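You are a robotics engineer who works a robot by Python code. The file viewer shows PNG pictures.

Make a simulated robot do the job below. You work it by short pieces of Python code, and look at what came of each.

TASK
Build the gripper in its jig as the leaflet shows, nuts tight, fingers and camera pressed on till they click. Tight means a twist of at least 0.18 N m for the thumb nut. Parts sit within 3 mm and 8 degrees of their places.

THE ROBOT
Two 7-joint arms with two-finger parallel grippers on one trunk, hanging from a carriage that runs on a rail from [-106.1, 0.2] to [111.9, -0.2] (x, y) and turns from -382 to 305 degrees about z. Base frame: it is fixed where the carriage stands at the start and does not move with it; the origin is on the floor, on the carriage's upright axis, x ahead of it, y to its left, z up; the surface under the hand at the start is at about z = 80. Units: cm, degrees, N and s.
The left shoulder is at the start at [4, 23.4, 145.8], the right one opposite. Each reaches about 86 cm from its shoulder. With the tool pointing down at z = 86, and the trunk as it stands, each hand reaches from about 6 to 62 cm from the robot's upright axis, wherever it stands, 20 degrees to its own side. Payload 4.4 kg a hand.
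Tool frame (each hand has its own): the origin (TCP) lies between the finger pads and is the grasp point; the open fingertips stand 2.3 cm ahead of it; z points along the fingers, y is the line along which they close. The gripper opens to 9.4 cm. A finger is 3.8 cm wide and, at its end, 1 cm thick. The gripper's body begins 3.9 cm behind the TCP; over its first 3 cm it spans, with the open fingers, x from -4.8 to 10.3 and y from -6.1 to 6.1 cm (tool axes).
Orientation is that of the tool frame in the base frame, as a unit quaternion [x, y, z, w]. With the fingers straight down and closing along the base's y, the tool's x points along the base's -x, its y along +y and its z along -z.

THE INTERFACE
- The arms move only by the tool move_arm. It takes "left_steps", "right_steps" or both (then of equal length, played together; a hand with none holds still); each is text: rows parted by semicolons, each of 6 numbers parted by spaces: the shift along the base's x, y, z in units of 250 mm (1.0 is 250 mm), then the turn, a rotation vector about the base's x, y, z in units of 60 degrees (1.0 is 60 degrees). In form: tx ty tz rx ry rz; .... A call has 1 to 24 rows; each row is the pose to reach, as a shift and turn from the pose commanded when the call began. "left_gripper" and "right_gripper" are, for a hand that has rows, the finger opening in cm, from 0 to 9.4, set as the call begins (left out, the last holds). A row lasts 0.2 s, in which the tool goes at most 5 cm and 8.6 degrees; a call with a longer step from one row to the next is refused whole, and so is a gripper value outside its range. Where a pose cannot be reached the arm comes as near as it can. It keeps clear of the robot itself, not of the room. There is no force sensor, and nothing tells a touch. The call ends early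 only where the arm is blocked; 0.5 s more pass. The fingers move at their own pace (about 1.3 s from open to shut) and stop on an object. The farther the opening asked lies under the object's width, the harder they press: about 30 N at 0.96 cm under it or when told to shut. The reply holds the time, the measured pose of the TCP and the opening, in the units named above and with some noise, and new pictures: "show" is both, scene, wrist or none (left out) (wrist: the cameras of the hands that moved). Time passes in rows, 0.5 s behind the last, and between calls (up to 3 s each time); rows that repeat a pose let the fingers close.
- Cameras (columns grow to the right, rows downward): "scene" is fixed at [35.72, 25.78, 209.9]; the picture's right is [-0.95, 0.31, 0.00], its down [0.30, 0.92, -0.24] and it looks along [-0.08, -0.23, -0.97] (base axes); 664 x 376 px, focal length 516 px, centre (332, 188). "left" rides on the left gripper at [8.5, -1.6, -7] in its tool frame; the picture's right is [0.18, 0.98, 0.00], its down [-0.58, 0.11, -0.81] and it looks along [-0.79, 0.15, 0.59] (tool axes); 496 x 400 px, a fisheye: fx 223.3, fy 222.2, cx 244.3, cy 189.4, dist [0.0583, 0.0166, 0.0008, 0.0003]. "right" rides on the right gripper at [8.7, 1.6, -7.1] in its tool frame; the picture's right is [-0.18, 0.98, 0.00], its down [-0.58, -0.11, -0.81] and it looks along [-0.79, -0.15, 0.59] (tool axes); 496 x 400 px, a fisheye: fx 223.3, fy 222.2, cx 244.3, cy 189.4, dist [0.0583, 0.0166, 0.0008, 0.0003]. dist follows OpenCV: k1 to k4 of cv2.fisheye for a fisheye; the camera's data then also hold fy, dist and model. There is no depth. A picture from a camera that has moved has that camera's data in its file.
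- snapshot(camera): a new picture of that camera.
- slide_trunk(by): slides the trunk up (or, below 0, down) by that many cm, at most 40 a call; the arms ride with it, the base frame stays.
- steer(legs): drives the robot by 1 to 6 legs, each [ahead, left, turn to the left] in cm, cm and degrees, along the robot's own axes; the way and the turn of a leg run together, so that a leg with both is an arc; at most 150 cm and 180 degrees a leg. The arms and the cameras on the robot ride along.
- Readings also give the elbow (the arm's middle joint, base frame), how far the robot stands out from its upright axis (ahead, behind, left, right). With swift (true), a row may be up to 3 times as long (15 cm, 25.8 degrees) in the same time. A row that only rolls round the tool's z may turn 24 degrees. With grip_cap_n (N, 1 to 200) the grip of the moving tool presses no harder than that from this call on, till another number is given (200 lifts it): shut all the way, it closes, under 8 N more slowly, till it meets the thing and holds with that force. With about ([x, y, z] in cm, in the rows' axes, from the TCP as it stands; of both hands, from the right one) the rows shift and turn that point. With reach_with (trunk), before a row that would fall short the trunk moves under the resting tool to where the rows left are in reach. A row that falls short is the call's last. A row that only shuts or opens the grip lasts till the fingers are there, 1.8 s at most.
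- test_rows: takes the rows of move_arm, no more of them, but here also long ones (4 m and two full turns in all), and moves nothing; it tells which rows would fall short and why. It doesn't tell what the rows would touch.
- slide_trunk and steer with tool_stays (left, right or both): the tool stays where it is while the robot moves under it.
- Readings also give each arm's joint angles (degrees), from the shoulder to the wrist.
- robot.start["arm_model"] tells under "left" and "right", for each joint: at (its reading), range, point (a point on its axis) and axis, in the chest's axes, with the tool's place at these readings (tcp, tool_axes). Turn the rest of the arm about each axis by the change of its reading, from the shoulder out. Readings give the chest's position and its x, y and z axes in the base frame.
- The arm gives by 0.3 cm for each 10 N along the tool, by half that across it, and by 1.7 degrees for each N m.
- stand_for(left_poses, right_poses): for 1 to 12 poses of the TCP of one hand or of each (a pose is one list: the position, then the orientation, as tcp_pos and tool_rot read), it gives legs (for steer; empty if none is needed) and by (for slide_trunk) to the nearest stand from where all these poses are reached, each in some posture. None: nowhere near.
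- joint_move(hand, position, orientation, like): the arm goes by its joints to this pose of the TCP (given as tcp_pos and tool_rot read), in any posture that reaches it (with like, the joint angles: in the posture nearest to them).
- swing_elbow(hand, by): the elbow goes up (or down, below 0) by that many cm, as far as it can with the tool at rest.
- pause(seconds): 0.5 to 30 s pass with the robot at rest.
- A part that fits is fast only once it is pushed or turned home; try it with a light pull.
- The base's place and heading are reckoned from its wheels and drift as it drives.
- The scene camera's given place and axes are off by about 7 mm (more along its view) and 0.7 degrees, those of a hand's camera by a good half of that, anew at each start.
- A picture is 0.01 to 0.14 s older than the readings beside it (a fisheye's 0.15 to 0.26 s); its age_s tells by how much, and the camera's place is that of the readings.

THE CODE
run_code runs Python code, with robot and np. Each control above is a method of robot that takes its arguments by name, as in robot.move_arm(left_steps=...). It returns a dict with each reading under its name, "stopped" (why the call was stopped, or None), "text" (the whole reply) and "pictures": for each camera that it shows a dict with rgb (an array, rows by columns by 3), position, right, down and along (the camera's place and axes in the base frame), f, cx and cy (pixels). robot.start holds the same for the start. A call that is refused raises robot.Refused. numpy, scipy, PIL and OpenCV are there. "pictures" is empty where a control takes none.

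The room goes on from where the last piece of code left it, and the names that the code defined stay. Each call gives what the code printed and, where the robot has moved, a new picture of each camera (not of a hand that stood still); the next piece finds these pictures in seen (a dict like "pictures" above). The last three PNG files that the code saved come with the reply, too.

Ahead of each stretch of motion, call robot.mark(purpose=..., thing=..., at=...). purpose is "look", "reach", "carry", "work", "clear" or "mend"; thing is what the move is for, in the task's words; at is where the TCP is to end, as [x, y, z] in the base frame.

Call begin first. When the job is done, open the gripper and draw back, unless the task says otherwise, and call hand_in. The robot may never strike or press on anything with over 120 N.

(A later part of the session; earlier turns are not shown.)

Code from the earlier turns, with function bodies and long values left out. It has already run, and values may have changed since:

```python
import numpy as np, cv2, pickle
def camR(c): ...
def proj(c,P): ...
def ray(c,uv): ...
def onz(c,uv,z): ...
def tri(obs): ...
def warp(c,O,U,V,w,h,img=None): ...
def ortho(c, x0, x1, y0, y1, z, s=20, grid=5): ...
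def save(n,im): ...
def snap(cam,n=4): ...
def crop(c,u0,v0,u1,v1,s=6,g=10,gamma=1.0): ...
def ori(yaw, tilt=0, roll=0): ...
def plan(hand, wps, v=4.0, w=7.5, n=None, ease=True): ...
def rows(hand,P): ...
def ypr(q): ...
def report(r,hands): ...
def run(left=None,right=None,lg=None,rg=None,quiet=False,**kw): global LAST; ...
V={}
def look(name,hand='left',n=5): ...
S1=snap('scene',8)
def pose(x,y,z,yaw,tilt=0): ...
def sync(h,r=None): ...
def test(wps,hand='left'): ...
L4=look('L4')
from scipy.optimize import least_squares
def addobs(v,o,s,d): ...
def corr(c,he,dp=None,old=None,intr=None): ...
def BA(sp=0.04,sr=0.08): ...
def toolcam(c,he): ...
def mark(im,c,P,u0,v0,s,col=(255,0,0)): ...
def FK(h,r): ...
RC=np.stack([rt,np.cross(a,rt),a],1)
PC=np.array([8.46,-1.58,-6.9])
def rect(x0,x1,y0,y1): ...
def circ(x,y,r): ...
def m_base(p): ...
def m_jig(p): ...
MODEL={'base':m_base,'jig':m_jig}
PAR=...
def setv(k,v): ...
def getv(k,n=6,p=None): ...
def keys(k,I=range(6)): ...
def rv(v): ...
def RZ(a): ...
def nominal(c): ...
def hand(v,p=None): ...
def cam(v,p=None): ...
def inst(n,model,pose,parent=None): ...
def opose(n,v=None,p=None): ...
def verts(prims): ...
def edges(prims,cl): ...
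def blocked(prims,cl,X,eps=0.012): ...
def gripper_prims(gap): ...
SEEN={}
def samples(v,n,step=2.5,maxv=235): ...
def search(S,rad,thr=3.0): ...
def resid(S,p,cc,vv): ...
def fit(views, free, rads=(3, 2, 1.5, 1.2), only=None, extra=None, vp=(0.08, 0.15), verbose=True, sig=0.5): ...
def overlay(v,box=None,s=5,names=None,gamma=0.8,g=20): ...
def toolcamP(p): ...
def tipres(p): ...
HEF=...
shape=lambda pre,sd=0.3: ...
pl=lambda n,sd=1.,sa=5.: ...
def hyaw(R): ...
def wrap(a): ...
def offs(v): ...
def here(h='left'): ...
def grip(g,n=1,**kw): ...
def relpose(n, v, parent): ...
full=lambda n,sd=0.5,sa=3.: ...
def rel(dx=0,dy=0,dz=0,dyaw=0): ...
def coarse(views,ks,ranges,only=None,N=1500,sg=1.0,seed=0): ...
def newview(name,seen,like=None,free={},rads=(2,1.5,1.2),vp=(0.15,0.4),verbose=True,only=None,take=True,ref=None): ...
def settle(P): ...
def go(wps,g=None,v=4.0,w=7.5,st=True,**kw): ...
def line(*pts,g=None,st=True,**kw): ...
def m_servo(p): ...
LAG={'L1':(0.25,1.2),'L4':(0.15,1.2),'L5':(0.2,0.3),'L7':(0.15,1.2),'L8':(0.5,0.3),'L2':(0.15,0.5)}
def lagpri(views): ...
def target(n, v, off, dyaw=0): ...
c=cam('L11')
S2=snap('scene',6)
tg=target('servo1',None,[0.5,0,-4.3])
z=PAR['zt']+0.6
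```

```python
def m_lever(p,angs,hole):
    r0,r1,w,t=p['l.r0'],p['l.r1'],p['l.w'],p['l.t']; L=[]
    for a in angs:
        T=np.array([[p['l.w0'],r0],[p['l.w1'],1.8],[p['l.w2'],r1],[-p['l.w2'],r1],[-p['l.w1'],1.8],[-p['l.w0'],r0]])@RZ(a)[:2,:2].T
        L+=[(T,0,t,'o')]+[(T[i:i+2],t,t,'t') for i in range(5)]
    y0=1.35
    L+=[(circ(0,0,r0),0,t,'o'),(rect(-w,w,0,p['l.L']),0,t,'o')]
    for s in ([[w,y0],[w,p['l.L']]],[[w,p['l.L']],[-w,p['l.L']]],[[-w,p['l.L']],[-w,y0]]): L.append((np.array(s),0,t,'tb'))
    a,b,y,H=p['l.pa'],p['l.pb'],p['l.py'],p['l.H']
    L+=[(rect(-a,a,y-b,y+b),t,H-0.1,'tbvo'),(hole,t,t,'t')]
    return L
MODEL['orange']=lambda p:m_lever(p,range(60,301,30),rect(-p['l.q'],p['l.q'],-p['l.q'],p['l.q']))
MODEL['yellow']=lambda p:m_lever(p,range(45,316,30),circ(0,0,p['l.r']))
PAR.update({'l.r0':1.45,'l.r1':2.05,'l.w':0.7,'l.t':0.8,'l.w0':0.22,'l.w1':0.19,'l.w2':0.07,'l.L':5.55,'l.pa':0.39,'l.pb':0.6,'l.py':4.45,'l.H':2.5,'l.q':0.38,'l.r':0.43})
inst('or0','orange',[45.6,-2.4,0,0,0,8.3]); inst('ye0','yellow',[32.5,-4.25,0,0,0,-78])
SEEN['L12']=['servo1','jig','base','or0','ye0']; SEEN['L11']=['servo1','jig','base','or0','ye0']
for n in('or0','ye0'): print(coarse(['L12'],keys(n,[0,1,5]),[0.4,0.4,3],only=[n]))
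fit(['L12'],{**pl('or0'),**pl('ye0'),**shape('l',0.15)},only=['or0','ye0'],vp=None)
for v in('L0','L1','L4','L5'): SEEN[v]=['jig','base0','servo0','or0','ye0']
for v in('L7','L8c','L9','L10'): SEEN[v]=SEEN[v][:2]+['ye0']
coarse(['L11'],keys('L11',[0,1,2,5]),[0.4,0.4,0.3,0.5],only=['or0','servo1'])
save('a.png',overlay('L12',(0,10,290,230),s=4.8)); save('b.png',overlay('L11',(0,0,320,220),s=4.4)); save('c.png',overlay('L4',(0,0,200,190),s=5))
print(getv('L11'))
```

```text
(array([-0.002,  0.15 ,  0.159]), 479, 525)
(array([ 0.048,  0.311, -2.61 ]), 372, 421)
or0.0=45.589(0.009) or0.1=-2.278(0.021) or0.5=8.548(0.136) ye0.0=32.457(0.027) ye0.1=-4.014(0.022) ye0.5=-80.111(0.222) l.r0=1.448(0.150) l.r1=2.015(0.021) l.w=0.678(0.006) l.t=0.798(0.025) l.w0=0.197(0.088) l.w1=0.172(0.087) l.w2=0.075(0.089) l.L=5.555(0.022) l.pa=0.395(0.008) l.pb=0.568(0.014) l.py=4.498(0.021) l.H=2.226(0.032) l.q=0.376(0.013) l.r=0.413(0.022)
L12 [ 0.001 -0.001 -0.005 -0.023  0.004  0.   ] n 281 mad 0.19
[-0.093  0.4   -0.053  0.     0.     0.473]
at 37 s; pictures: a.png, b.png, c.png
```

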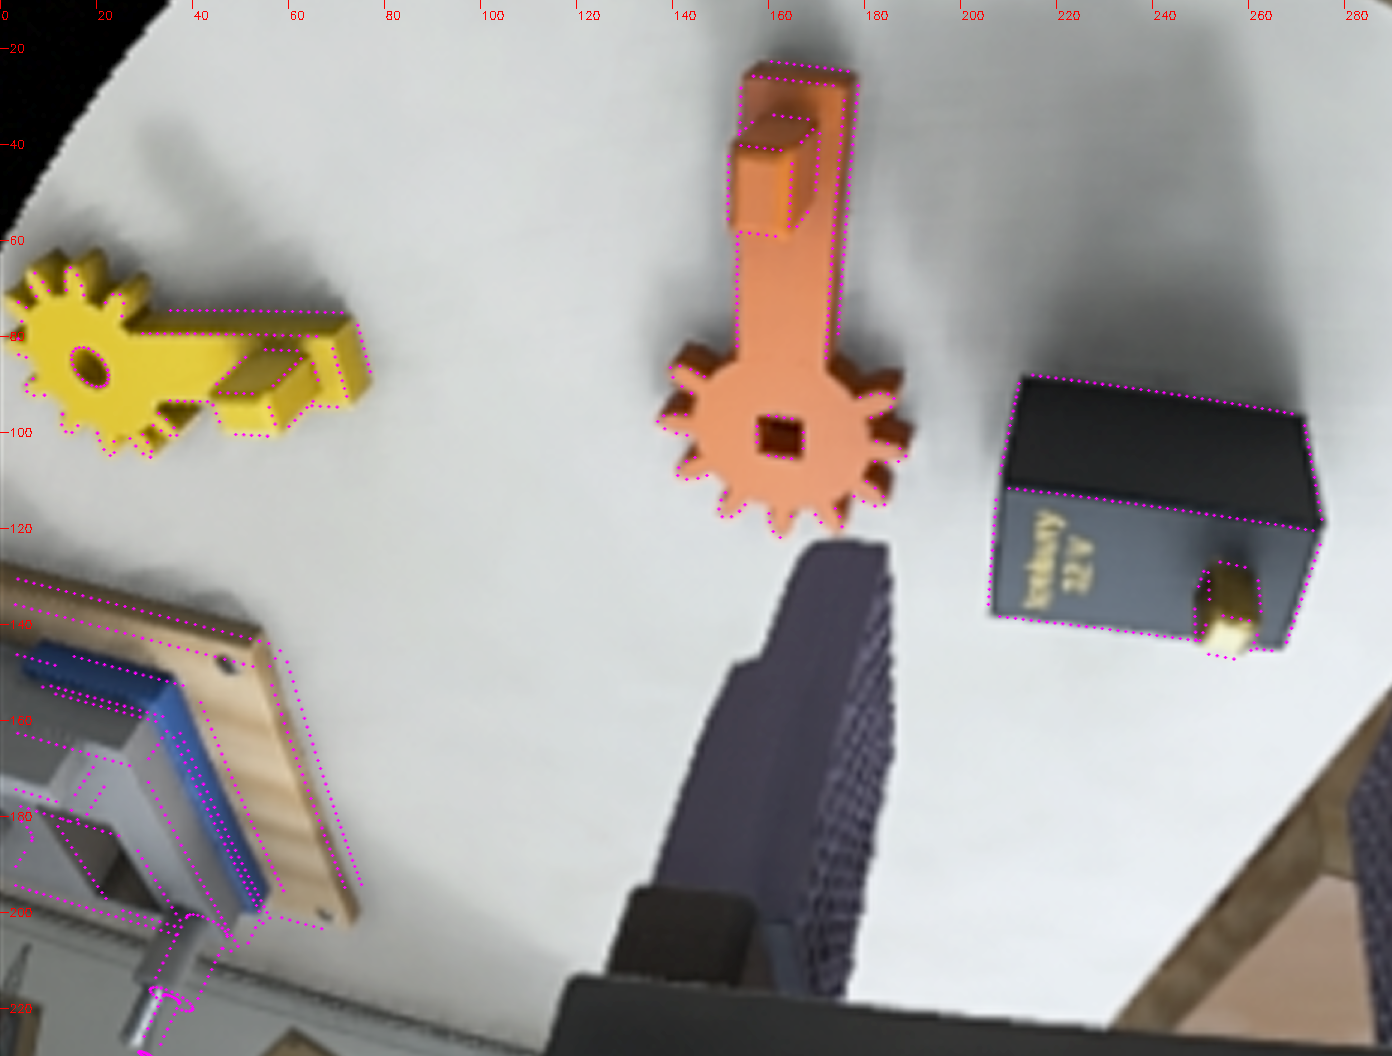

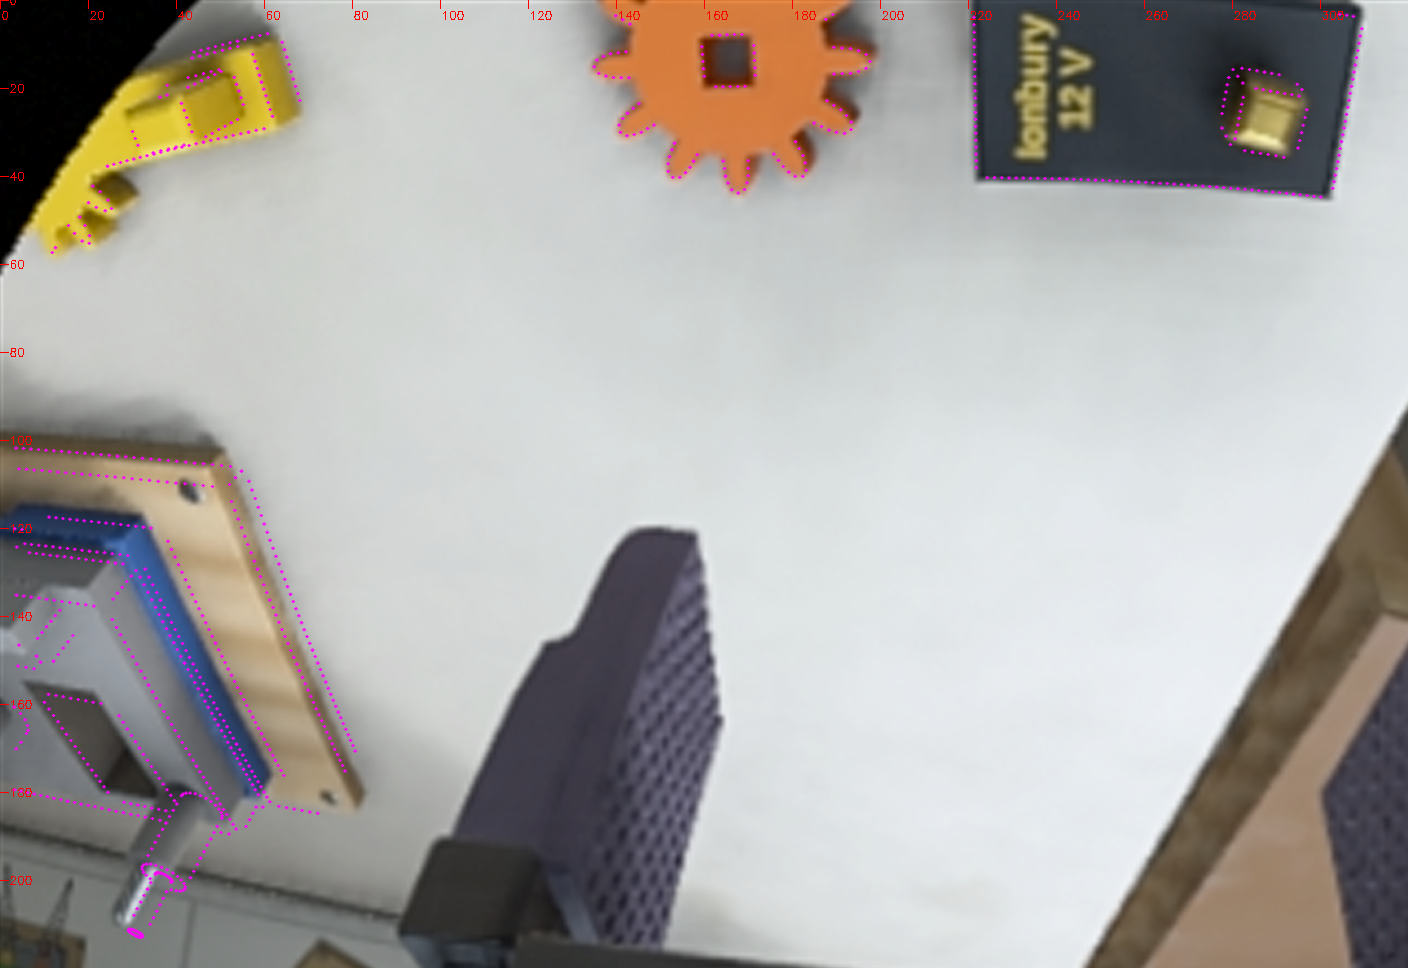

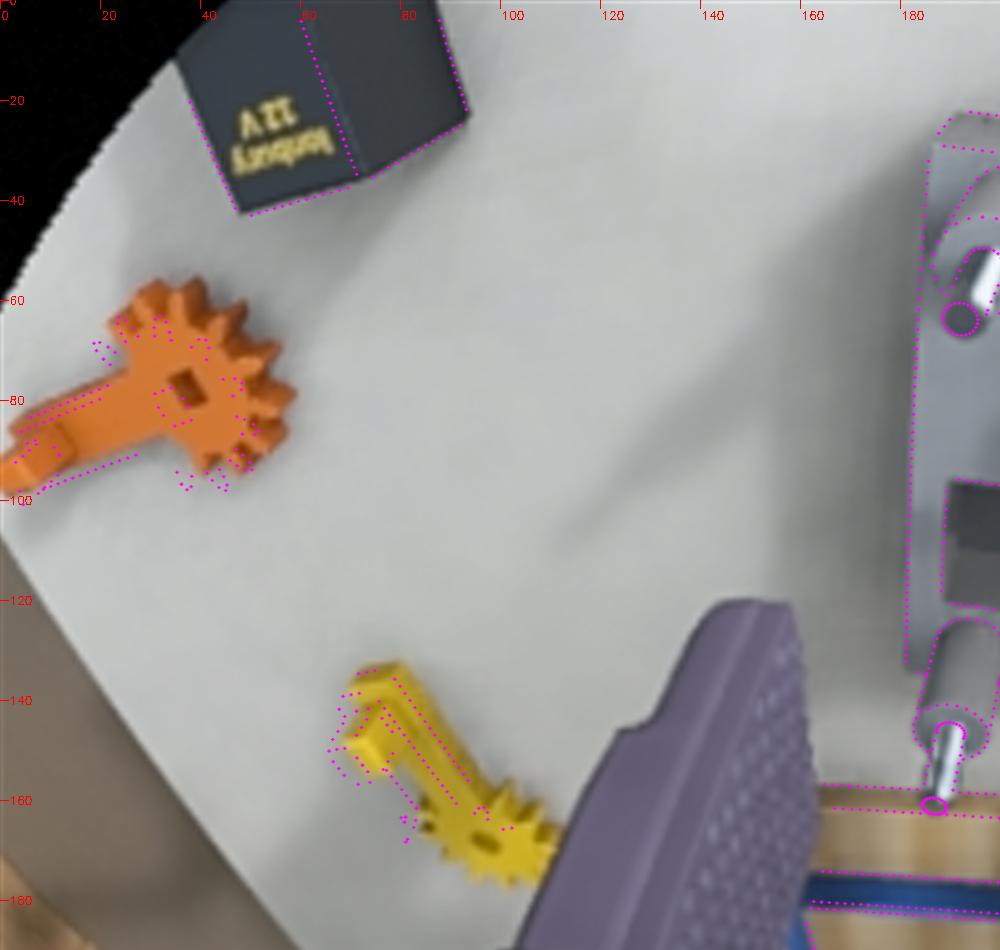

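```python
for n in('or0','ye0'): print(coarse(['L0','L1','L4'],keys(n,[0,1,5]),[0.6,0.6,3],only=[n]))
fit(['L0','L1','L4'],{**pl('or0'),**pl('ye0')},only=['or0','ye0'],vp=None)
def W_(n,x,v=None): T,R=opose(n,v); return T+R@np.array(x,float)
def pnp(v,P,U,sp=0.5,sr=1.):
    def f(x):
        p=dict(PAR); p.update(zip(keys(v),x)); return np.r_[(proj(cam(v,p),np.array(P))-np.array(U)).ravel()/0.5,x/([sp]*3+[sr]*3)]
    s=least_squares(f,np.zeros(6)); setv(v,s.x); print(v,s.x,(s.fun[:-6]*0.5).round(1))
jt=PAR['j.t']; A_,B_=PAR['j.A'],PAR['j.B']
pnp('L12',[W_('or0',[0,0,0.8]),W_('ye0',[0,0,0.8]),W_('jig',[A_,B_,0]),W_('jig',[A_,-B_,0]),W_('base',[4,-3.2,6.13]),W_('or0',[-0.68,5.55,0.8])],[(162.5,101),(18.6,86.5),(54.5,141),(74.7,201),(27.5,227),(154.7,25.7)])
pnp('L11',[W_('or0',[0,0,0.8]),W_('jig',[A_,B_,0]),W_('jig',[A_,-B_,0]),W_('base',[4,-3.2,6.13])],[(165.4,14),(50.5,101.7),(82.7,181.5),(27.5,209)])
print(coarse(['L12','L11'],keys('servo1',[0,1,5]),[0.6,0.6,3],only=['servo1']))
VS=['L0','L1','L2','L3','L4','L5','L6','L7','L8c','L9','L10','L11','L12']
def cam(v,p=None):
    p=p or PAR; t,R=hand(v,p); he=getv('he',6,p); c=V[v]; i=getv('in',6,p)
    Rc=R@RC@rv(he[3:])
    return dict(model='fisheye',dist=c['dist']+[i[3],i[4],0,0],f=c['f']*(1+i[0]),fy=c['fy']*(1+i[0]+i[5]),cx=c['cx']+i[1],cy=c['cy']+i[2],position=t+R@(PC+RC@he[:3]),right=Rc[:,0],down=Rc[:,1],along=Rc[:,2],rgb=c['rgb'])
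def toolcamP(p):
    he=getv('he',6,p); Rc=RC@rv(he[3:]); i=getv('in',6,p); c=L4
    return dict(model='fisheye',dist=c['dist']+[i[3],i[4],0,0],f=c['f']*(1+i[0]),fy=c['fy']*(1+i[0]+i[5]),cx=c['cx']+i[1],cy=c['cy']+i[2],position=PC+RC@he[:3],right=Rc[:,0],down=Rc[:,1],along=Rc[:,2])
PAR.update({'in.3':0.,'in.4':0.,'in.5':0.})
INF={'in.0':(0,0.02),'in.1':(0,4),'in.2':(0,4),'in.3':(0,0.02),'in.4':(0,0.01),'in.5':(0,0.005)}
GF={**HEF,**shape('b',0.1),**shape('j',0.1),**shape('s',0.1),**shape('l',0.1),**pl('jig'),**pl('base0'),**pl('servo0'),**pl('servo1'),**pl('or0'),**pl('ye0'),'zt':1.,'old.0':(0,.3),'old.1':(0,.3),'old.2':(0,.5),**full('baseH'),**full('baseH6'),**full('baseH9'),**full('base'),**INF,'b.b':(4.4,0.005),'b.a':(4.8,0.005),**lagpri(VS)}
for n in('baseH','baseH6'): GF.update({n+'.1':(0,0.03),n+'.3':(0,0.3),n+'.5':(0,0.15)})
fit(VS,GF,rads=(2.5,2,1.5,1.2),extra=tipres,vp=(0.15,0.3)); print(tipres(PAR)*0.6, toolcamP(PAR)['position'])
save('a.png',overlay('L12',(0,10,290,230),s=4.8)); save('b.png',overlay('L11',(0,0,320,220),s=4.4))
```

```text
(array([ 0.303, -0.597,  0.239]), 634, 909)
(array([ 0.383, -0.714, -0.497]), 135, 195)
or0.0=45.890(0.009) or0.1=-2.873(0.009) or0.5=9.012(0.166) ye0.0=32.776(0.022) ye0.1=-4.646(0.059) ye0.5=-79.863(0.910)
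L0 [ 0.007 -0.038 -0.053 -0.047 -0.006  0.009] n 91 mad 0.34
L1 [ 0.104  0.365  0.114  0.069 -0.1    1.268] n 98 mad 0.26
L4 [ 0.161 -0.069 -0.008 -0.039 -0.071  1.259] n 153 mad 0.28
L12 [ 0.24  -0.604  0.084  0.24  -0.313  0.063] [ 0.3 -0.1  0.3  0.6  0.6 -0.4  0.5 -1.1 -1.3  0.9 -0.4 -0. ]
L11 [ 0.171 -0.213  0.117  0.331 -0.486  0.207] [-0.2  0.   0.8  0.1  0.4 -1.1 -0.9  0.9]
(array([ 0.328, -0.602,  0.335]), 328, 716)
he.0=0.417(0.029) he.1=-0.179(0.042) he.2=-1.040(0.053) he.3=-0.050(0.164) he.4=-0.836(0.158) he.5=0.660(0.085) tip.x=1.808(0.025) tip.z=2.300(0.030) b.a=4.803(0.004) b.b=4.396(0.004) b.h=2.092(0.010) b.c=0.986(0.008) b.rx0=3.579(0.009) b.rx1=3.616(0.017) b.ry=3.647(0.005) b.rh=3.484(0.014) b.px=1.809(0.005) b.py=-1.485(0.005) b.pa=1.279(0.003) b.pb=2.305(0.005) b.nx=-1.786(0.006) b.ny=-0.398(0.005) b.br=0.987(0.003) b.bh=3.494(0.014) b.nr=0.395(0.004) b.nt=0.279(0.005) b.nh=4.800(0.016) b.sx=4.009(0.005) b.sy=-3.202(0.005) b.qr=0.640(0.002) b.qh=4.419(0.015) b.sr=0.241(0.002) b.st=0.196(0.003) b.sh=6.124(0.017) j.a=4.858(0.008) j.b=4.469(0.006) j.t=0.734(0.009) j.h=1.711(0.011) j.w=0.276(0.004) j.g=1.226(0.025) j.A=7.506(0.010) j.B=6.156(0.008) s.a=1.181(0.006) s.b=2.246(0.008) s.h=3.143(0.016) s.y=1.125(0.015) s.q=0.326(0.008) s.H=4.295(0.034) s.qa=-3.992(0.100) l.r0=1.448(0.100) l.r1=2.029(0.010) l.w=0.689(0.004) l.t=0.731(0.010) l.w0=0.202(0.018) l.w1=0.176(0.017) l.w2=0.094(0.021) l.L=5.594(0.014) l.pa=0.394(0.007) l.pb=0.589(0.010) l.py=4.497(0.014) l.H=2.152(0.017) l.q=0.365(0.008) l.r=0.406(0.020) jig.0=26.915(0.052) jig.1=-17.408(0.057) jig.5=-0.693(0.134) base0.0=44.167(0.054) base0.1=-21.917(0.055) base0.5=173.968(0.136) servo0.0=51.848(0.058) servo0.1=-8.758(0.063) servo0.5=-85.009(0.385) servo1.0=51.567(0.066) servo1.1=-1.501(0.064) servo1.5=-76.775(0.237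) or0.0=45.789(0.062) or0.1=-2.757(0.057) or0.5=8.914(0.158) ye0.0=32.652(0.060) ye0.1=-4.551(0.056) ye0.5=-79.950(0.208) zt=79.782(0.068) old.0=-0.011(0.111) old.1=0.085(0.108) old.2=0.179(0.234) baseH.0=0.116(0.034) baseH.1=0.021(0.014) baseH.2=-3.352(0.048) baseH.3=-0.239(0.097) baseH.4=-0.152(0.106) baseH.5=0.197(0.097) baseH6.0=0.117(0.034) baseH6.1=0.012(0.015) baseH6.2=-3.358(0.049) baseH6.3=-0.113(0.102) baseH6.4=-0.193(0.109) baseH6.5=0.209(0.099) baseH9.0=0.120(0.034) baseH9.1=0.021(0.015) baseH9.2=-3.357(0.049) baseH9.3=-0.258(0.111) baseH9.4=-0.184(0.113) baseH9.5=0.235(0.112) base.0=-0.013(0.011) base.1=-0.037(0.009) base.2=0.850(0.013) base.3=-0.167(0.108) base.4=-0.009(0.121) base.5=-0.602(0.075) in.0=0.002(0.001) in.1=-1.536(0.565) in.2=-0.493(0.685) in.3=-0.006(0.002) in.4=0.003(0.002) in.5=0.001(0.001)
L0 [-0.032 -0.087 -0.076 -0.037  0.016 -0.06 ] n 475 mad 0.21
L1 [ 0.096  0.329  0.059  0.122 -0.095  1.291] n 867 mad 0.16
L2 [-0.005 -0.01  -0.006  0.199  0.185  0.247] n 901 mad 0.18
L3 [-0.042  0.132 -0.103  0.119 -0.285  0.099] n 906 mad 0.19
L4 [ 0.115  0.024 -0.021 -0.076 -0.205  1.295] n 896 mad 0.20
L5 [ 0.163 -0.166  0.028  0.035 -0.055  0.18 ] n 653 mad 0.21
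L6 [0. 0. 0. 0. 0. 0.] n 536 mad 0.21
L7 [-0.049  0.032 -0.011 -0.121 -0.093 -0.475] n 867 mad 0.25
L8c [-0.083  0.078  0.017 -0.035  0.07  -0.126] n 857 mad 0.22
L9 [-0.101  0.085  0.102 -0.081 -0.344 -0.141] n 826 mad 0.25
L10 [-0.185  0.058  0.022 -0.246  0.085 -0.023] n 818 mad 0.23
L11 [ 0.112 -0.004 -0.012 -0.011 -0.206  0.333] n 537 mad 0.25
L12 [ 0.156 -0.346  0.052 -0.102 -0.319  0.261] n 691 mad 0.23
[ 0.027  0.451  0.706  0.425 -0.798 -0.847  0.688  0.369] [ 9.465 -1.345 -7.372]
at 37 s; pictures: a.png, b.png
```

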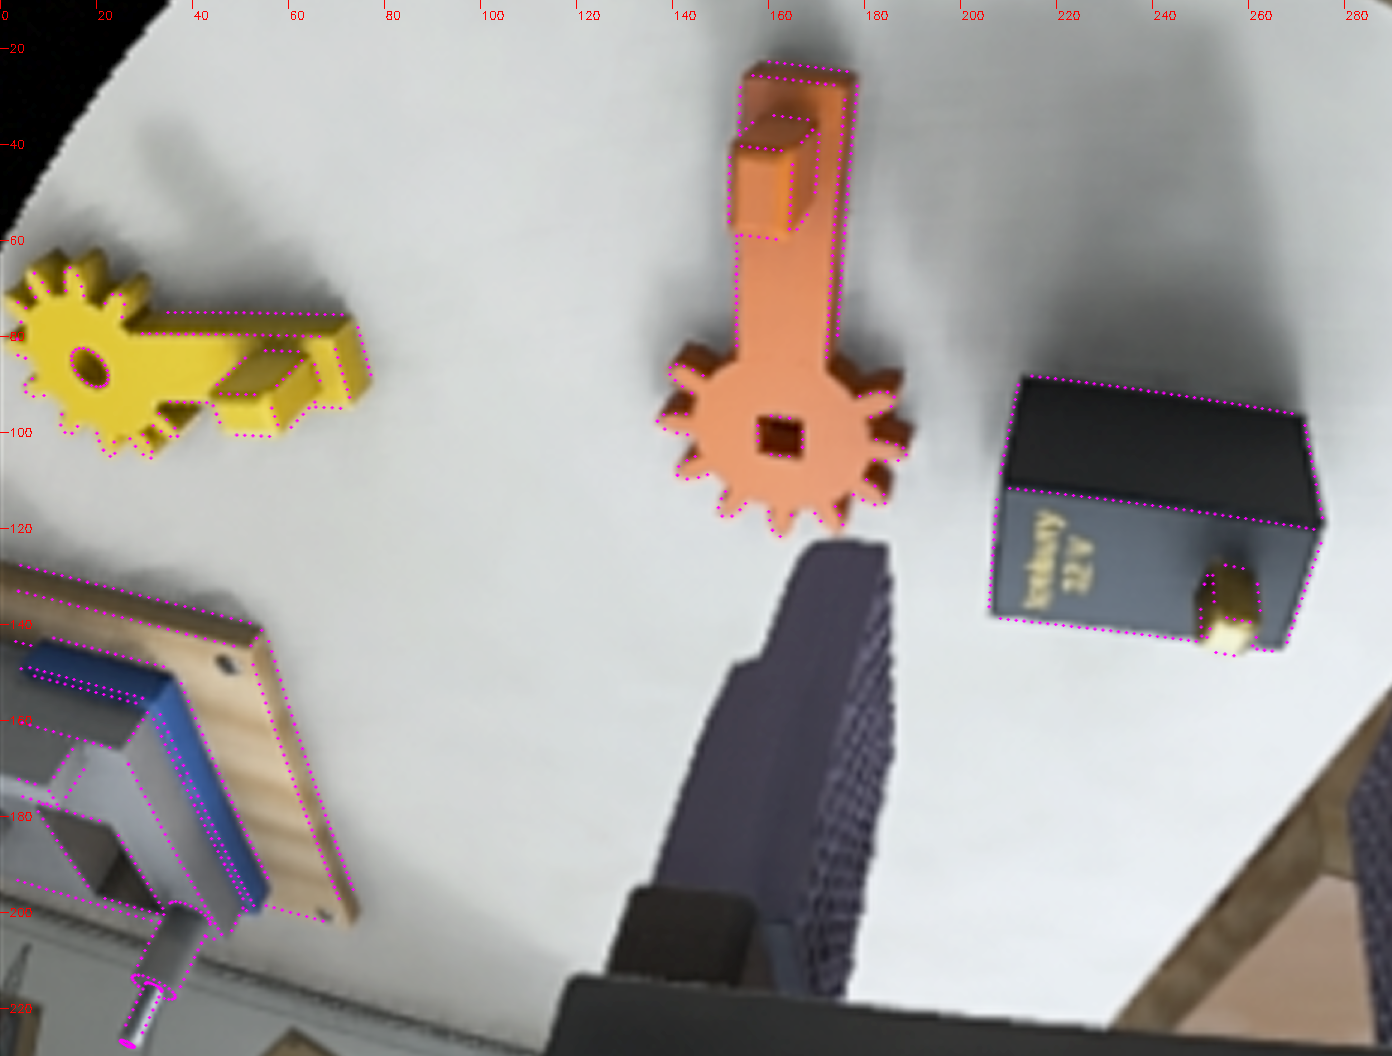

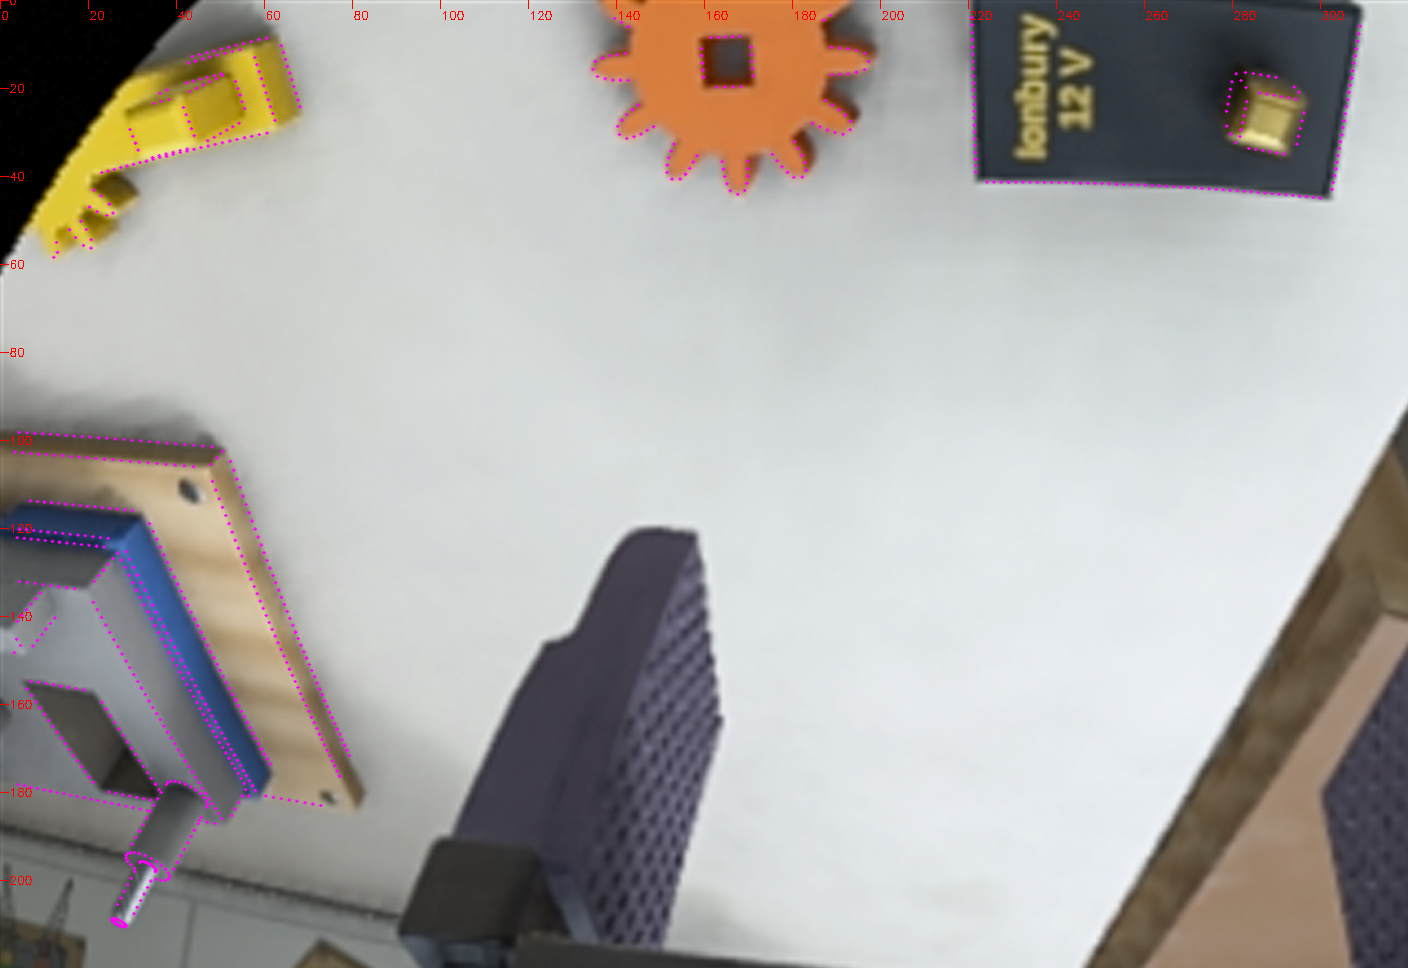

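```python
LAG['L12']=(0.4,0.4)
def settle(P):
    P=np.array(P); prev=P[-2] if len(P)>1 else here(); d=prev-P[-1]
    big=np.linalg.norm(d[:3])>0.35 or np.abs(d[3:]).max()>1.0
    return np.r_[P[:-1],[P[-1]+f*d for f in ((0.1,0.01,0) if big else (0.03,0))]]
tg=target('servo1',None,[0.5,0,-4.3]); o=offs('L11'); print(tg,o); tg[:4]-=o
r=go([tg],v=1.5,st=False)
r=grip(0)
inst('servoH','servo',[0.5,0,-4.3,0,0,0],'hand')
newview('L13',['or0','ye0','jig','base'],vp=(0.1,0.2)); SEEN['L13'].append('servoH')
print(coarse(['L13'],keys('servoH',[0,1,2]),[0.3,0.2,0.3],only=['servoH']))
fit(['L13'],{**full('servoH',0.3,0.5)},vp=(0.1,0.2),rads=(2,1.5,1.2)); print(relpose('servoH','L13',None))
save('a.png',overlay('L13',(120,40,320,220),s=5))
```

```text
[ 51.453  -1.014  84.082 -76.775   0.      0.   ] [ 0.048 -0.076  0.011  0.186]
left t 37.9 tcp [51.33, -0.95, 84.09] err [-0.07 -0.01  0.02] rot err [-0.02  0.16 -0.05] gap 6.42 j [8.2, 70.3, -58.8, 94.5, 57.2, -46.0, 14.1] elbow [49.17, 21.28, 123.99] chest z 138.8 stopped None
left t 39.2 tcp [51.32, -0.94, 84.09] err [-0.08 -0.    0.02] rot err [-0.02  0.16 -0.05] gap 4.43 j [8.1, 70.3, -58.8, 94.6, 57.2, -46.0, 14.1] elbow [49.17, 21.28, 123.99] chest z 138.79 stopped None

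L13 [ 0.213 -0.01  -0.12   0.011 -0.159  0.203] n 495 mad 0.25
(array([ 0.047, -0.033,  0.182]), 246, 380)
servoH.0=0.621(0.026) servoH.1=0.047(0.016) servoH.2=-4.227(0.028) servoH.3=0.231(0.292) servoH.4=0.475(0.209) servoH.5=-0.242(0.343)
L13 [ 0.213 -0.01  -0.12   0.012 -0.159  0.203] n 592 mad 0.24
[ 51.76   -1.515  -0.057   0.485  -0.164 -77.018]
at 39 s; pictures: scene, left, a.png
```

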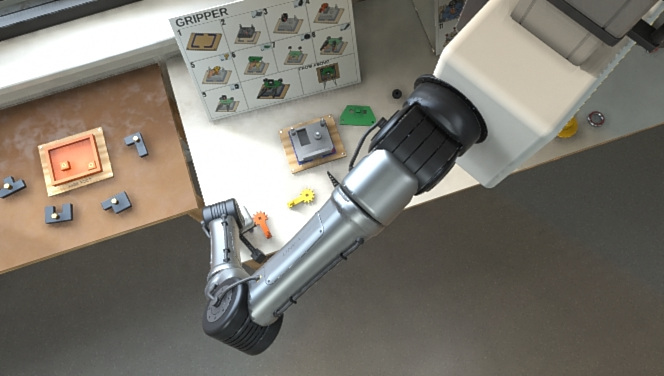

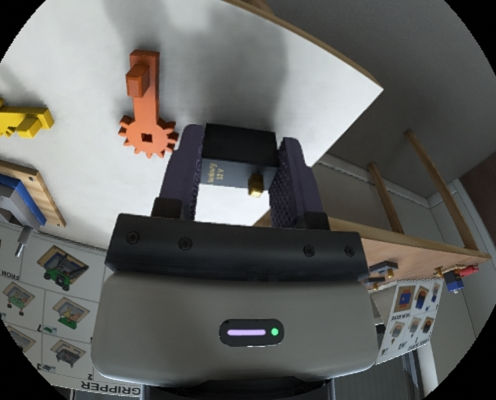

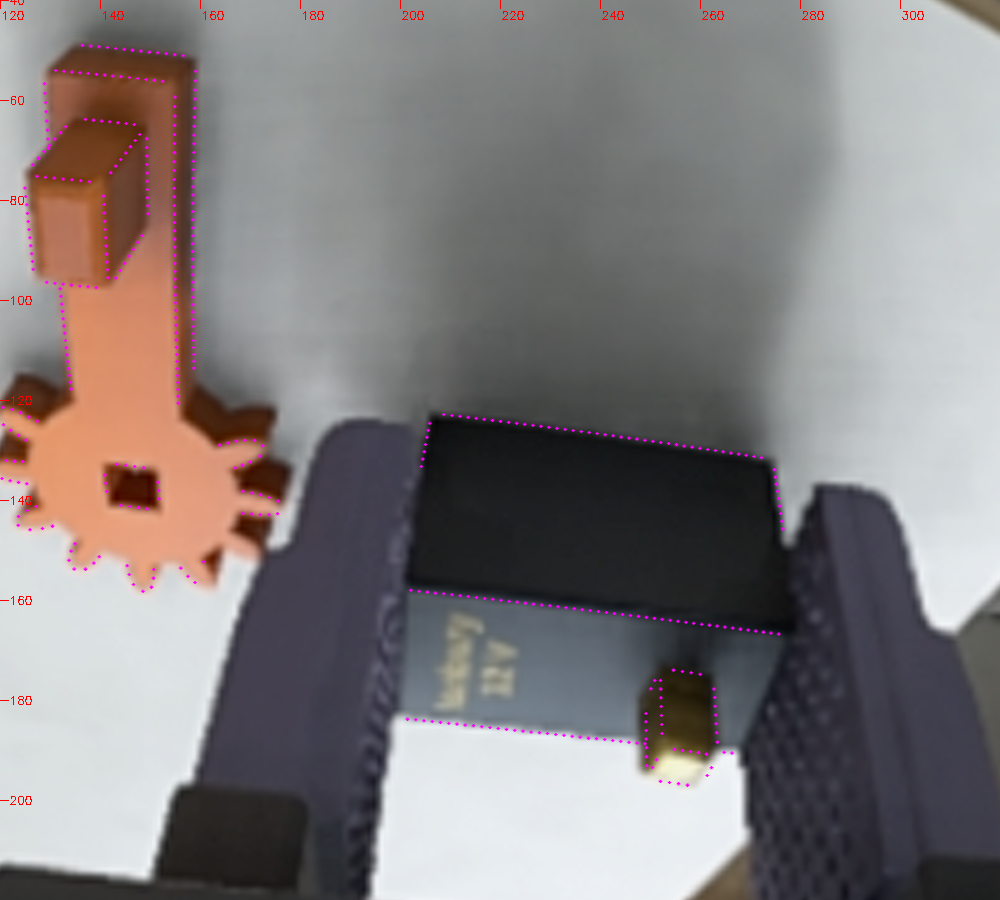

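```python
fit(['L13'],{'servoH.0':(0.565,0.02),'servoH.1':0.1,'servoH.2':(-4.17,0.03),'servoH.3':(0,0.2),'servoH.4':(0,0.3),'servoH.5':(0,0.3)},vp=None,rads=(1.5,1.2),only=['servoH'])
def place(n,parent,loc,yaw=0):
    # true hand pose (level) that puts held instance n at loc / yaw in the parent's frame
    T,R=opose(parent); x=getv(n); a=np.degrees(np.arctan2(R[1,0],R[0,0]))+yaw-x[5]; a=here()[3]+wrap(a-here()[3])
    return np.r_[T+R@np.array(loc,float)-RZ(a)@x[:3],a,0,0]
SV=[PAR['b.px'],PAR['b.py']]
tg=place('servoH','base',SV+[2.09+0.7]); print(tg)
robot.mark(purpose='carry',thing='servo',at=list(tg[:3]-[0,0,2.4]))
p=here(); o=np.array([-0.08,0.06,0.03,-0.15,0,0])
r=go([(p[0]-0.5,p[1]-0.3,88,p[3]),(40,-10,92,-40),(tg[0]+0.6,tg[1]+0.6,91.3,tg[3]),tg-o],v=3)
newview('L14',['jig','base','servoH'],vp=(0.15,0.3),free=full('servoH',0.03,0.3))
print(relpose('servoH','L14','base')-(SV+[0,0,0,0]),offs('L14'))
save('a.png',overlay('L14',s=4.5))
```

```text
servoH.0=0.578(0.014) servoH.1=0.036(0.012) servoH.2=-4.177(0.016) servoH.3=0.137(0.164) servoH.4=0.303(0.180) servoH.5=-0.223(0.230)
L13 [ 0.213 -0.01  -0.12   0.012 -0.159  0.203] n 98 mad 0.22
[ 28.097 -18.988  87.603  -1.072   0.      0.   ]
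left t 42.7 tcp [28.0, -19.08, 87.64] err [-0.18 -0.03  0.07] rot err [-0.12 -0.11  0.01] gap 4.43 j [11.9, 37.9, -53.0, 110.0, 31.8, -85.9, 113.5] elbow [39.98, 10.95, 108.71] chest z 138.75 stopped None
servoH.0=0.591(0.017) servoH.1=0.045(0.012) servoH.2=-4.205(0.018) servoH.3=0.300(0.228) servoH.4=0.237(0.267) servoH.5=-0.303(0.254)
L14 [-0.125 -0.059  0.115  0.065  0.093 -0.021] n 714 mad 0.25
[-0.134 -0.173  2.909  0.383  0.229  0.019] [-0.233 -0.113  0.177 -0.051]
at 43 s; pictures: scene, left, a.png
```

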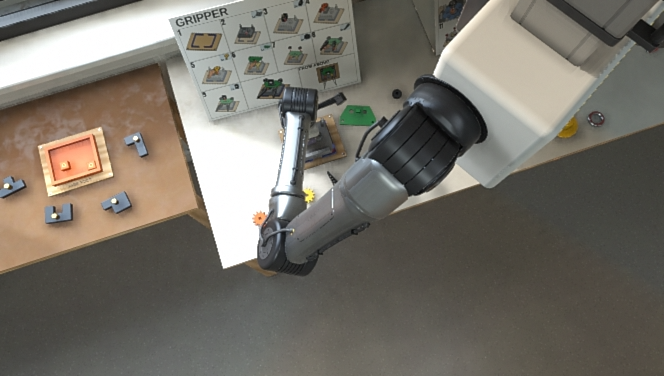

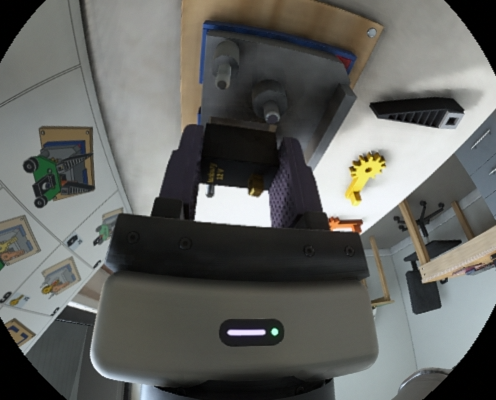

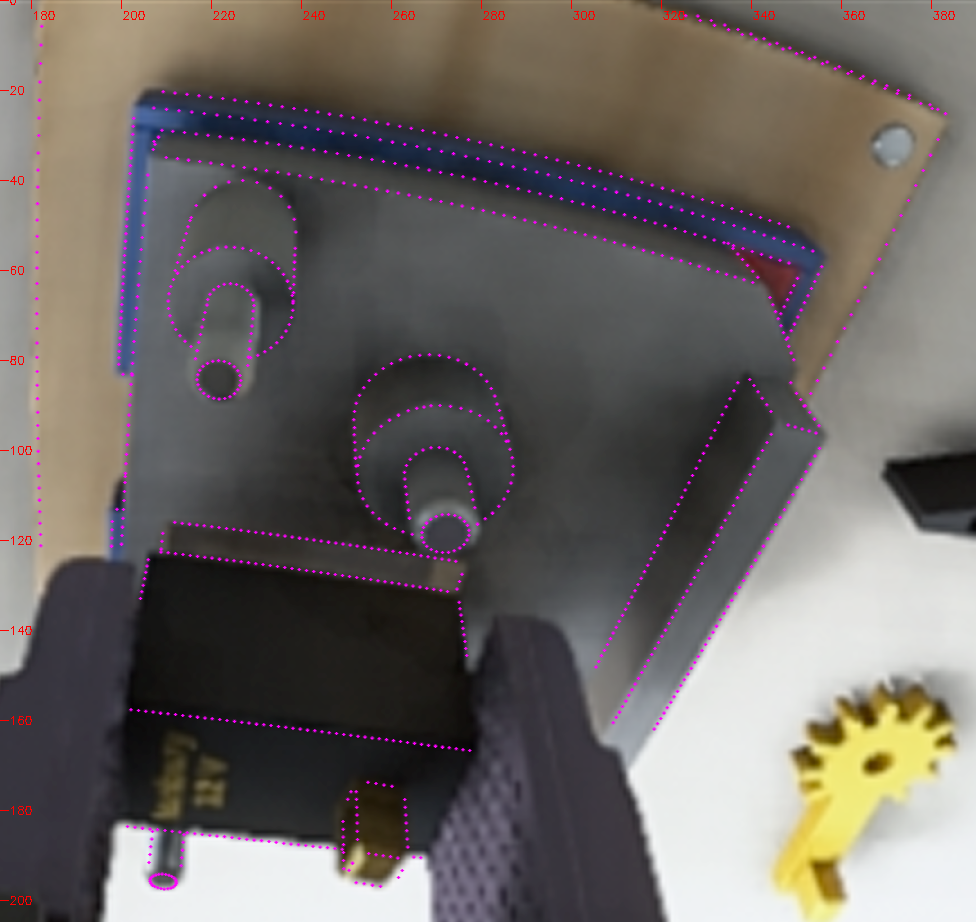

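```python
def toward(n,v,parent,loc,yaw=0,gain=1.):
    # command that takes held n (as seen in view v) to loc / yaw in the parent's frame
    T,R=opose(parent,v); x=relpose(n,v,parent); d=R@(np.array(loc,float)-x[:3]); da=wrap(yaw-x[5])
    Tn,_=opose(n,v); th,_=hand(v); d=d+(RZ(da)@(th-Tn)-(th-Tn))
    c=V[v]['cmd']; return np.r_[c[0]+d,c[1]+da,c[2],c[3]]
a=toward('servoH','L14','base',SV+[2.6]); b=toward('servoH','L14','base',SV+[2.28])
r=line(a,b)
newview('L15',['jig','base','servoH'],vp=(0.15,0.3),free=full('servoH',0.02,0.2))
print(relpose('servoH','L15','base')-(SV+[0,0,0,0]),offs('L15'))
save('a.png',overlay('L15',(170,70,330,200),s=7,gamma=0.6))
```

```text
left t 43.7 tcp [28.22, -18.91, 86.9] err [-0.1  -0.03 -0.04] rot err [-0.12 -0.11  0.02] gap 4.43 j [11.5, 38.0, -53.0, 108.9, 31.5, -84.6, 112.9] elbow [39.7, 11.17, 108.92] chest z 138.75 stopped None
servoH.0=0.591(0.014) servoH.1=0.044(0.011) servoH.2=-4.215(0.013) servoH.3=0.364(0.167) servoH.4=0.213(0.186) servoH.5=-0.342(0.185)
L15 [-0.162  0.023  0.011 -0.027  0.03  -0.176] n 740 mad 0.28
[ 0.01   0.093  2.113  0.381  0.172 -0.138] [-0.223 -0.014  0.02  -0.15 ]
at 44 s; pictures: scene, left, a.png
```

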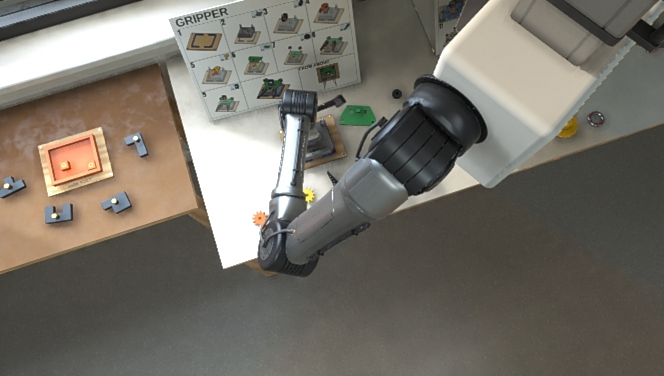

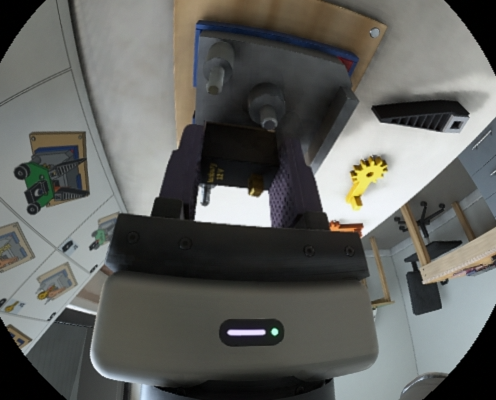

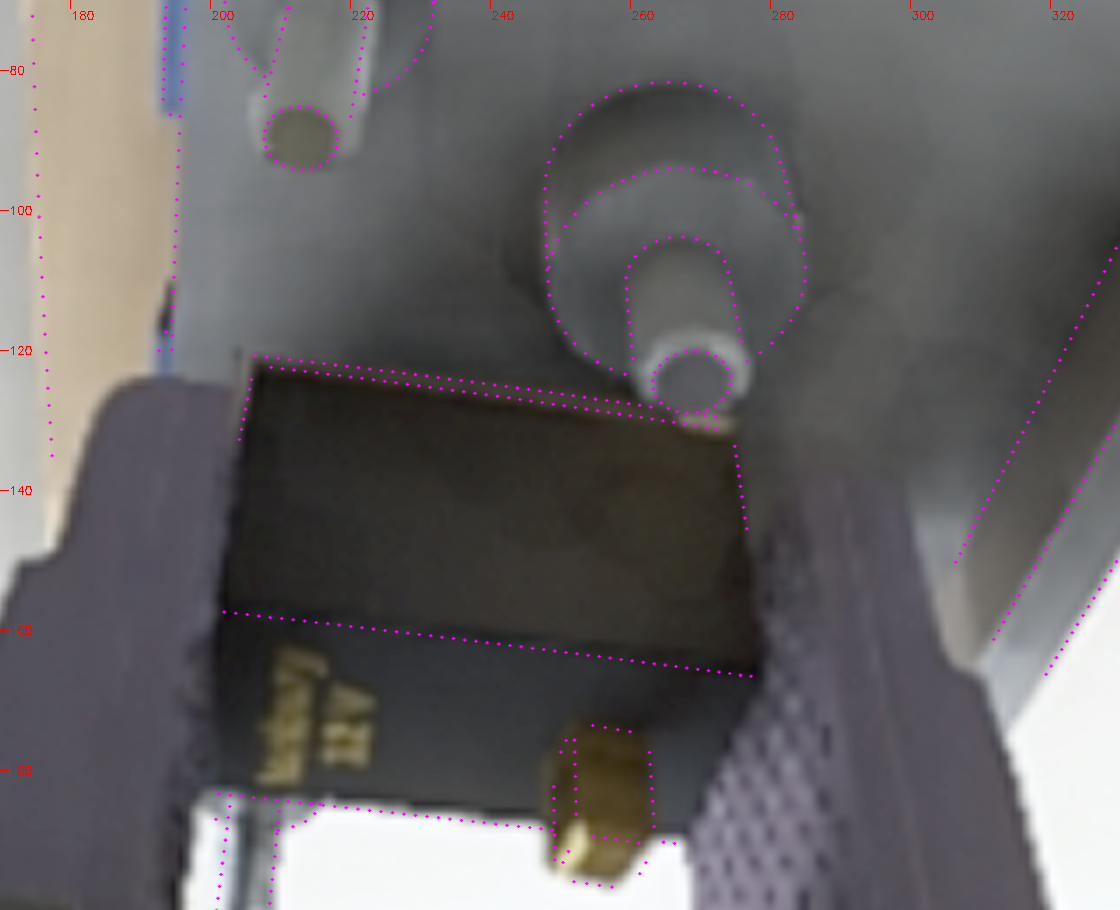

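```python
a=toward('servoH','L15','base',SV+[2.12]); b=toward('servoH','L15','base',SV+[1.9]); c_=toward('servoH','L15','base',SV+[1.6])
r=line(a,b,c_)
newview('L16',['jig','base','servoH'],vp=(0.15,0.3),free=full('servoH',0.05,0.5))
print(relpose('servoH','L16','base')-(SV+[0,0,0,0]),offs('L16'))
save('a.png',overlay('L16',(170,70,330,200),s=7,gamma=0.6))
```

```text
left t 44.6 tcp [28.26, -18.98, 86.47] err [-0.04 -0.01  0.04] rot err [-0.11  0.   -0.11] gap 4.43 j [11.4, 37.6, -53.1, 108.0, 31.2, -84.0, 112.6] elbow [39.48, 10.99, 108.42] chest z 138.75 stopped None
servoH.0=0.585(0.035) servoH.1=0.029(0.018) servoH.2=-4.221(0.027) servoH.3=0.379(0.317) servoH.4=0.227(0.422) servoH.5=-0.157(0.440)
L16 [-0.24   0.019  0.054  0.052 -0.141 -0.062] n 697 mad 0.33
[-0.026 -0.002  1.632  0.458  0.077  0.053] [-0.251 -0.004  0.056 -0.282]
at 45 s; pictures: scene, left, a.png
```

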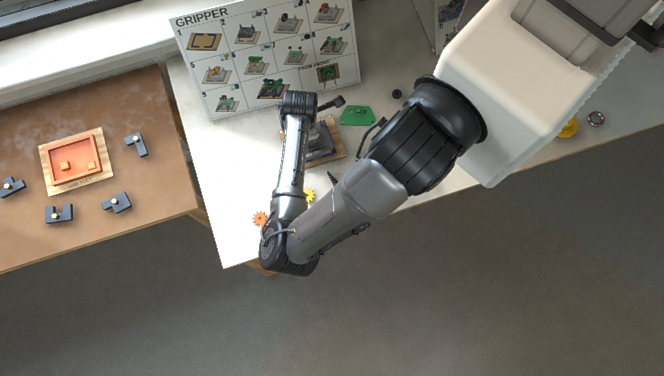

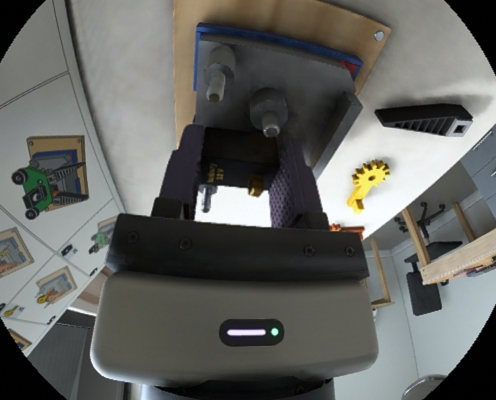

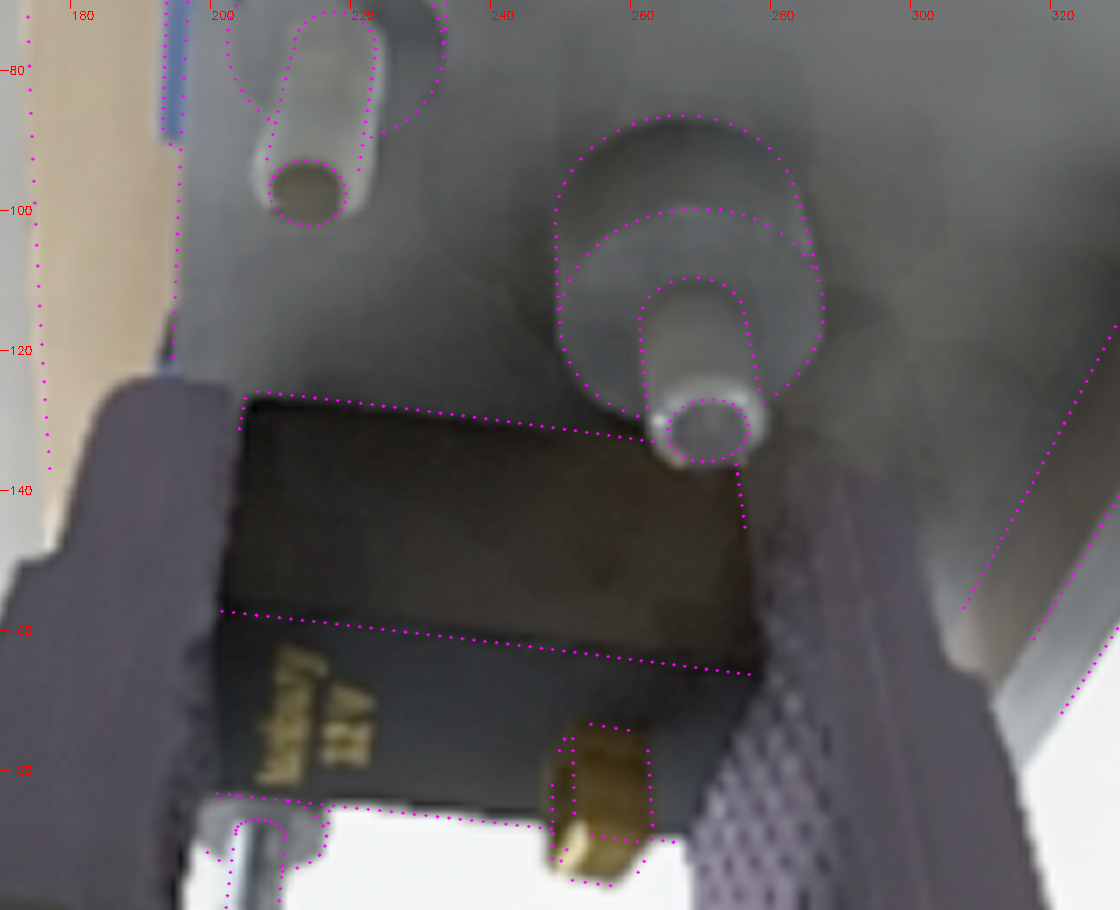

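```python
r=line(*[toward('servoH','L16','base',SV+[z]) for z in(1.1,0.65,0.3)],st=False)
robot.mark(purpose='clear',thing='servo',at=list(here()[:3]+[0,0,4]))
r=grip(5.6)
inst('servo','servo',SV+[0.36,0,0,0],'base')
newview('L17',['jig','base','servo'],vp=(0.15,0.3),free={**full('servo',0.1,0.7),**full('base',0.05,0.3)})
print(offs('L17'),'tip over plate',hand('L17')[0][2]-2.3-W_('base',[0,0,PAR['b.h']])[2])
save('a.png',overlay('L17',(170,70,330,220),s=7,gamma=0.6))
```

```text
left t 45.5 tcp [28.29, -19.13, 85.31] err [-0.04 -0.15  0.21] rot err [ 0.    0.   -0.06] gap 4.43 j [11.2, 37.0, -53.3, 105.9, 30.8, -82.6, 111.9] elbow [39.17, 10.6, 108.35] chest z 138.77 stopped None
left t 46.5 tcp [28.32, -19.16, 85.26] err [-0.01 -0.18  0.16] rot err [ 0.    0.11 -0.06] gap 5.58 j [11.3, 36.8, -53.3, 105.8, 30.9, -82.8, 111.8] elbow [39.32, 10.77, 108.16] chest z 138.76 stopped None
servo.0=1.834(0.040) servo.1=-1.496(0.023) servo.2=0.318(0.026) servo.3=0.431(0.403) servo.4=-0.086(0.418) servo.5=-0.410(0.448) base.0=0.042(0.008) base.1=0.031(0.008) base.2=0.827(0.018) base.3=-0.339(0.161) base.4=0.177(0.168) base.5=-0.033(0.082)
L17 [-0.132 -0.019  0.039 -0.161  0.177  0.001] n 813 mad 0.24
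[-0.158 -0.141  0.165 -0.069] tip over plate 0.26371712222884014
at 47 s; pictures: scene, left, a.png
```

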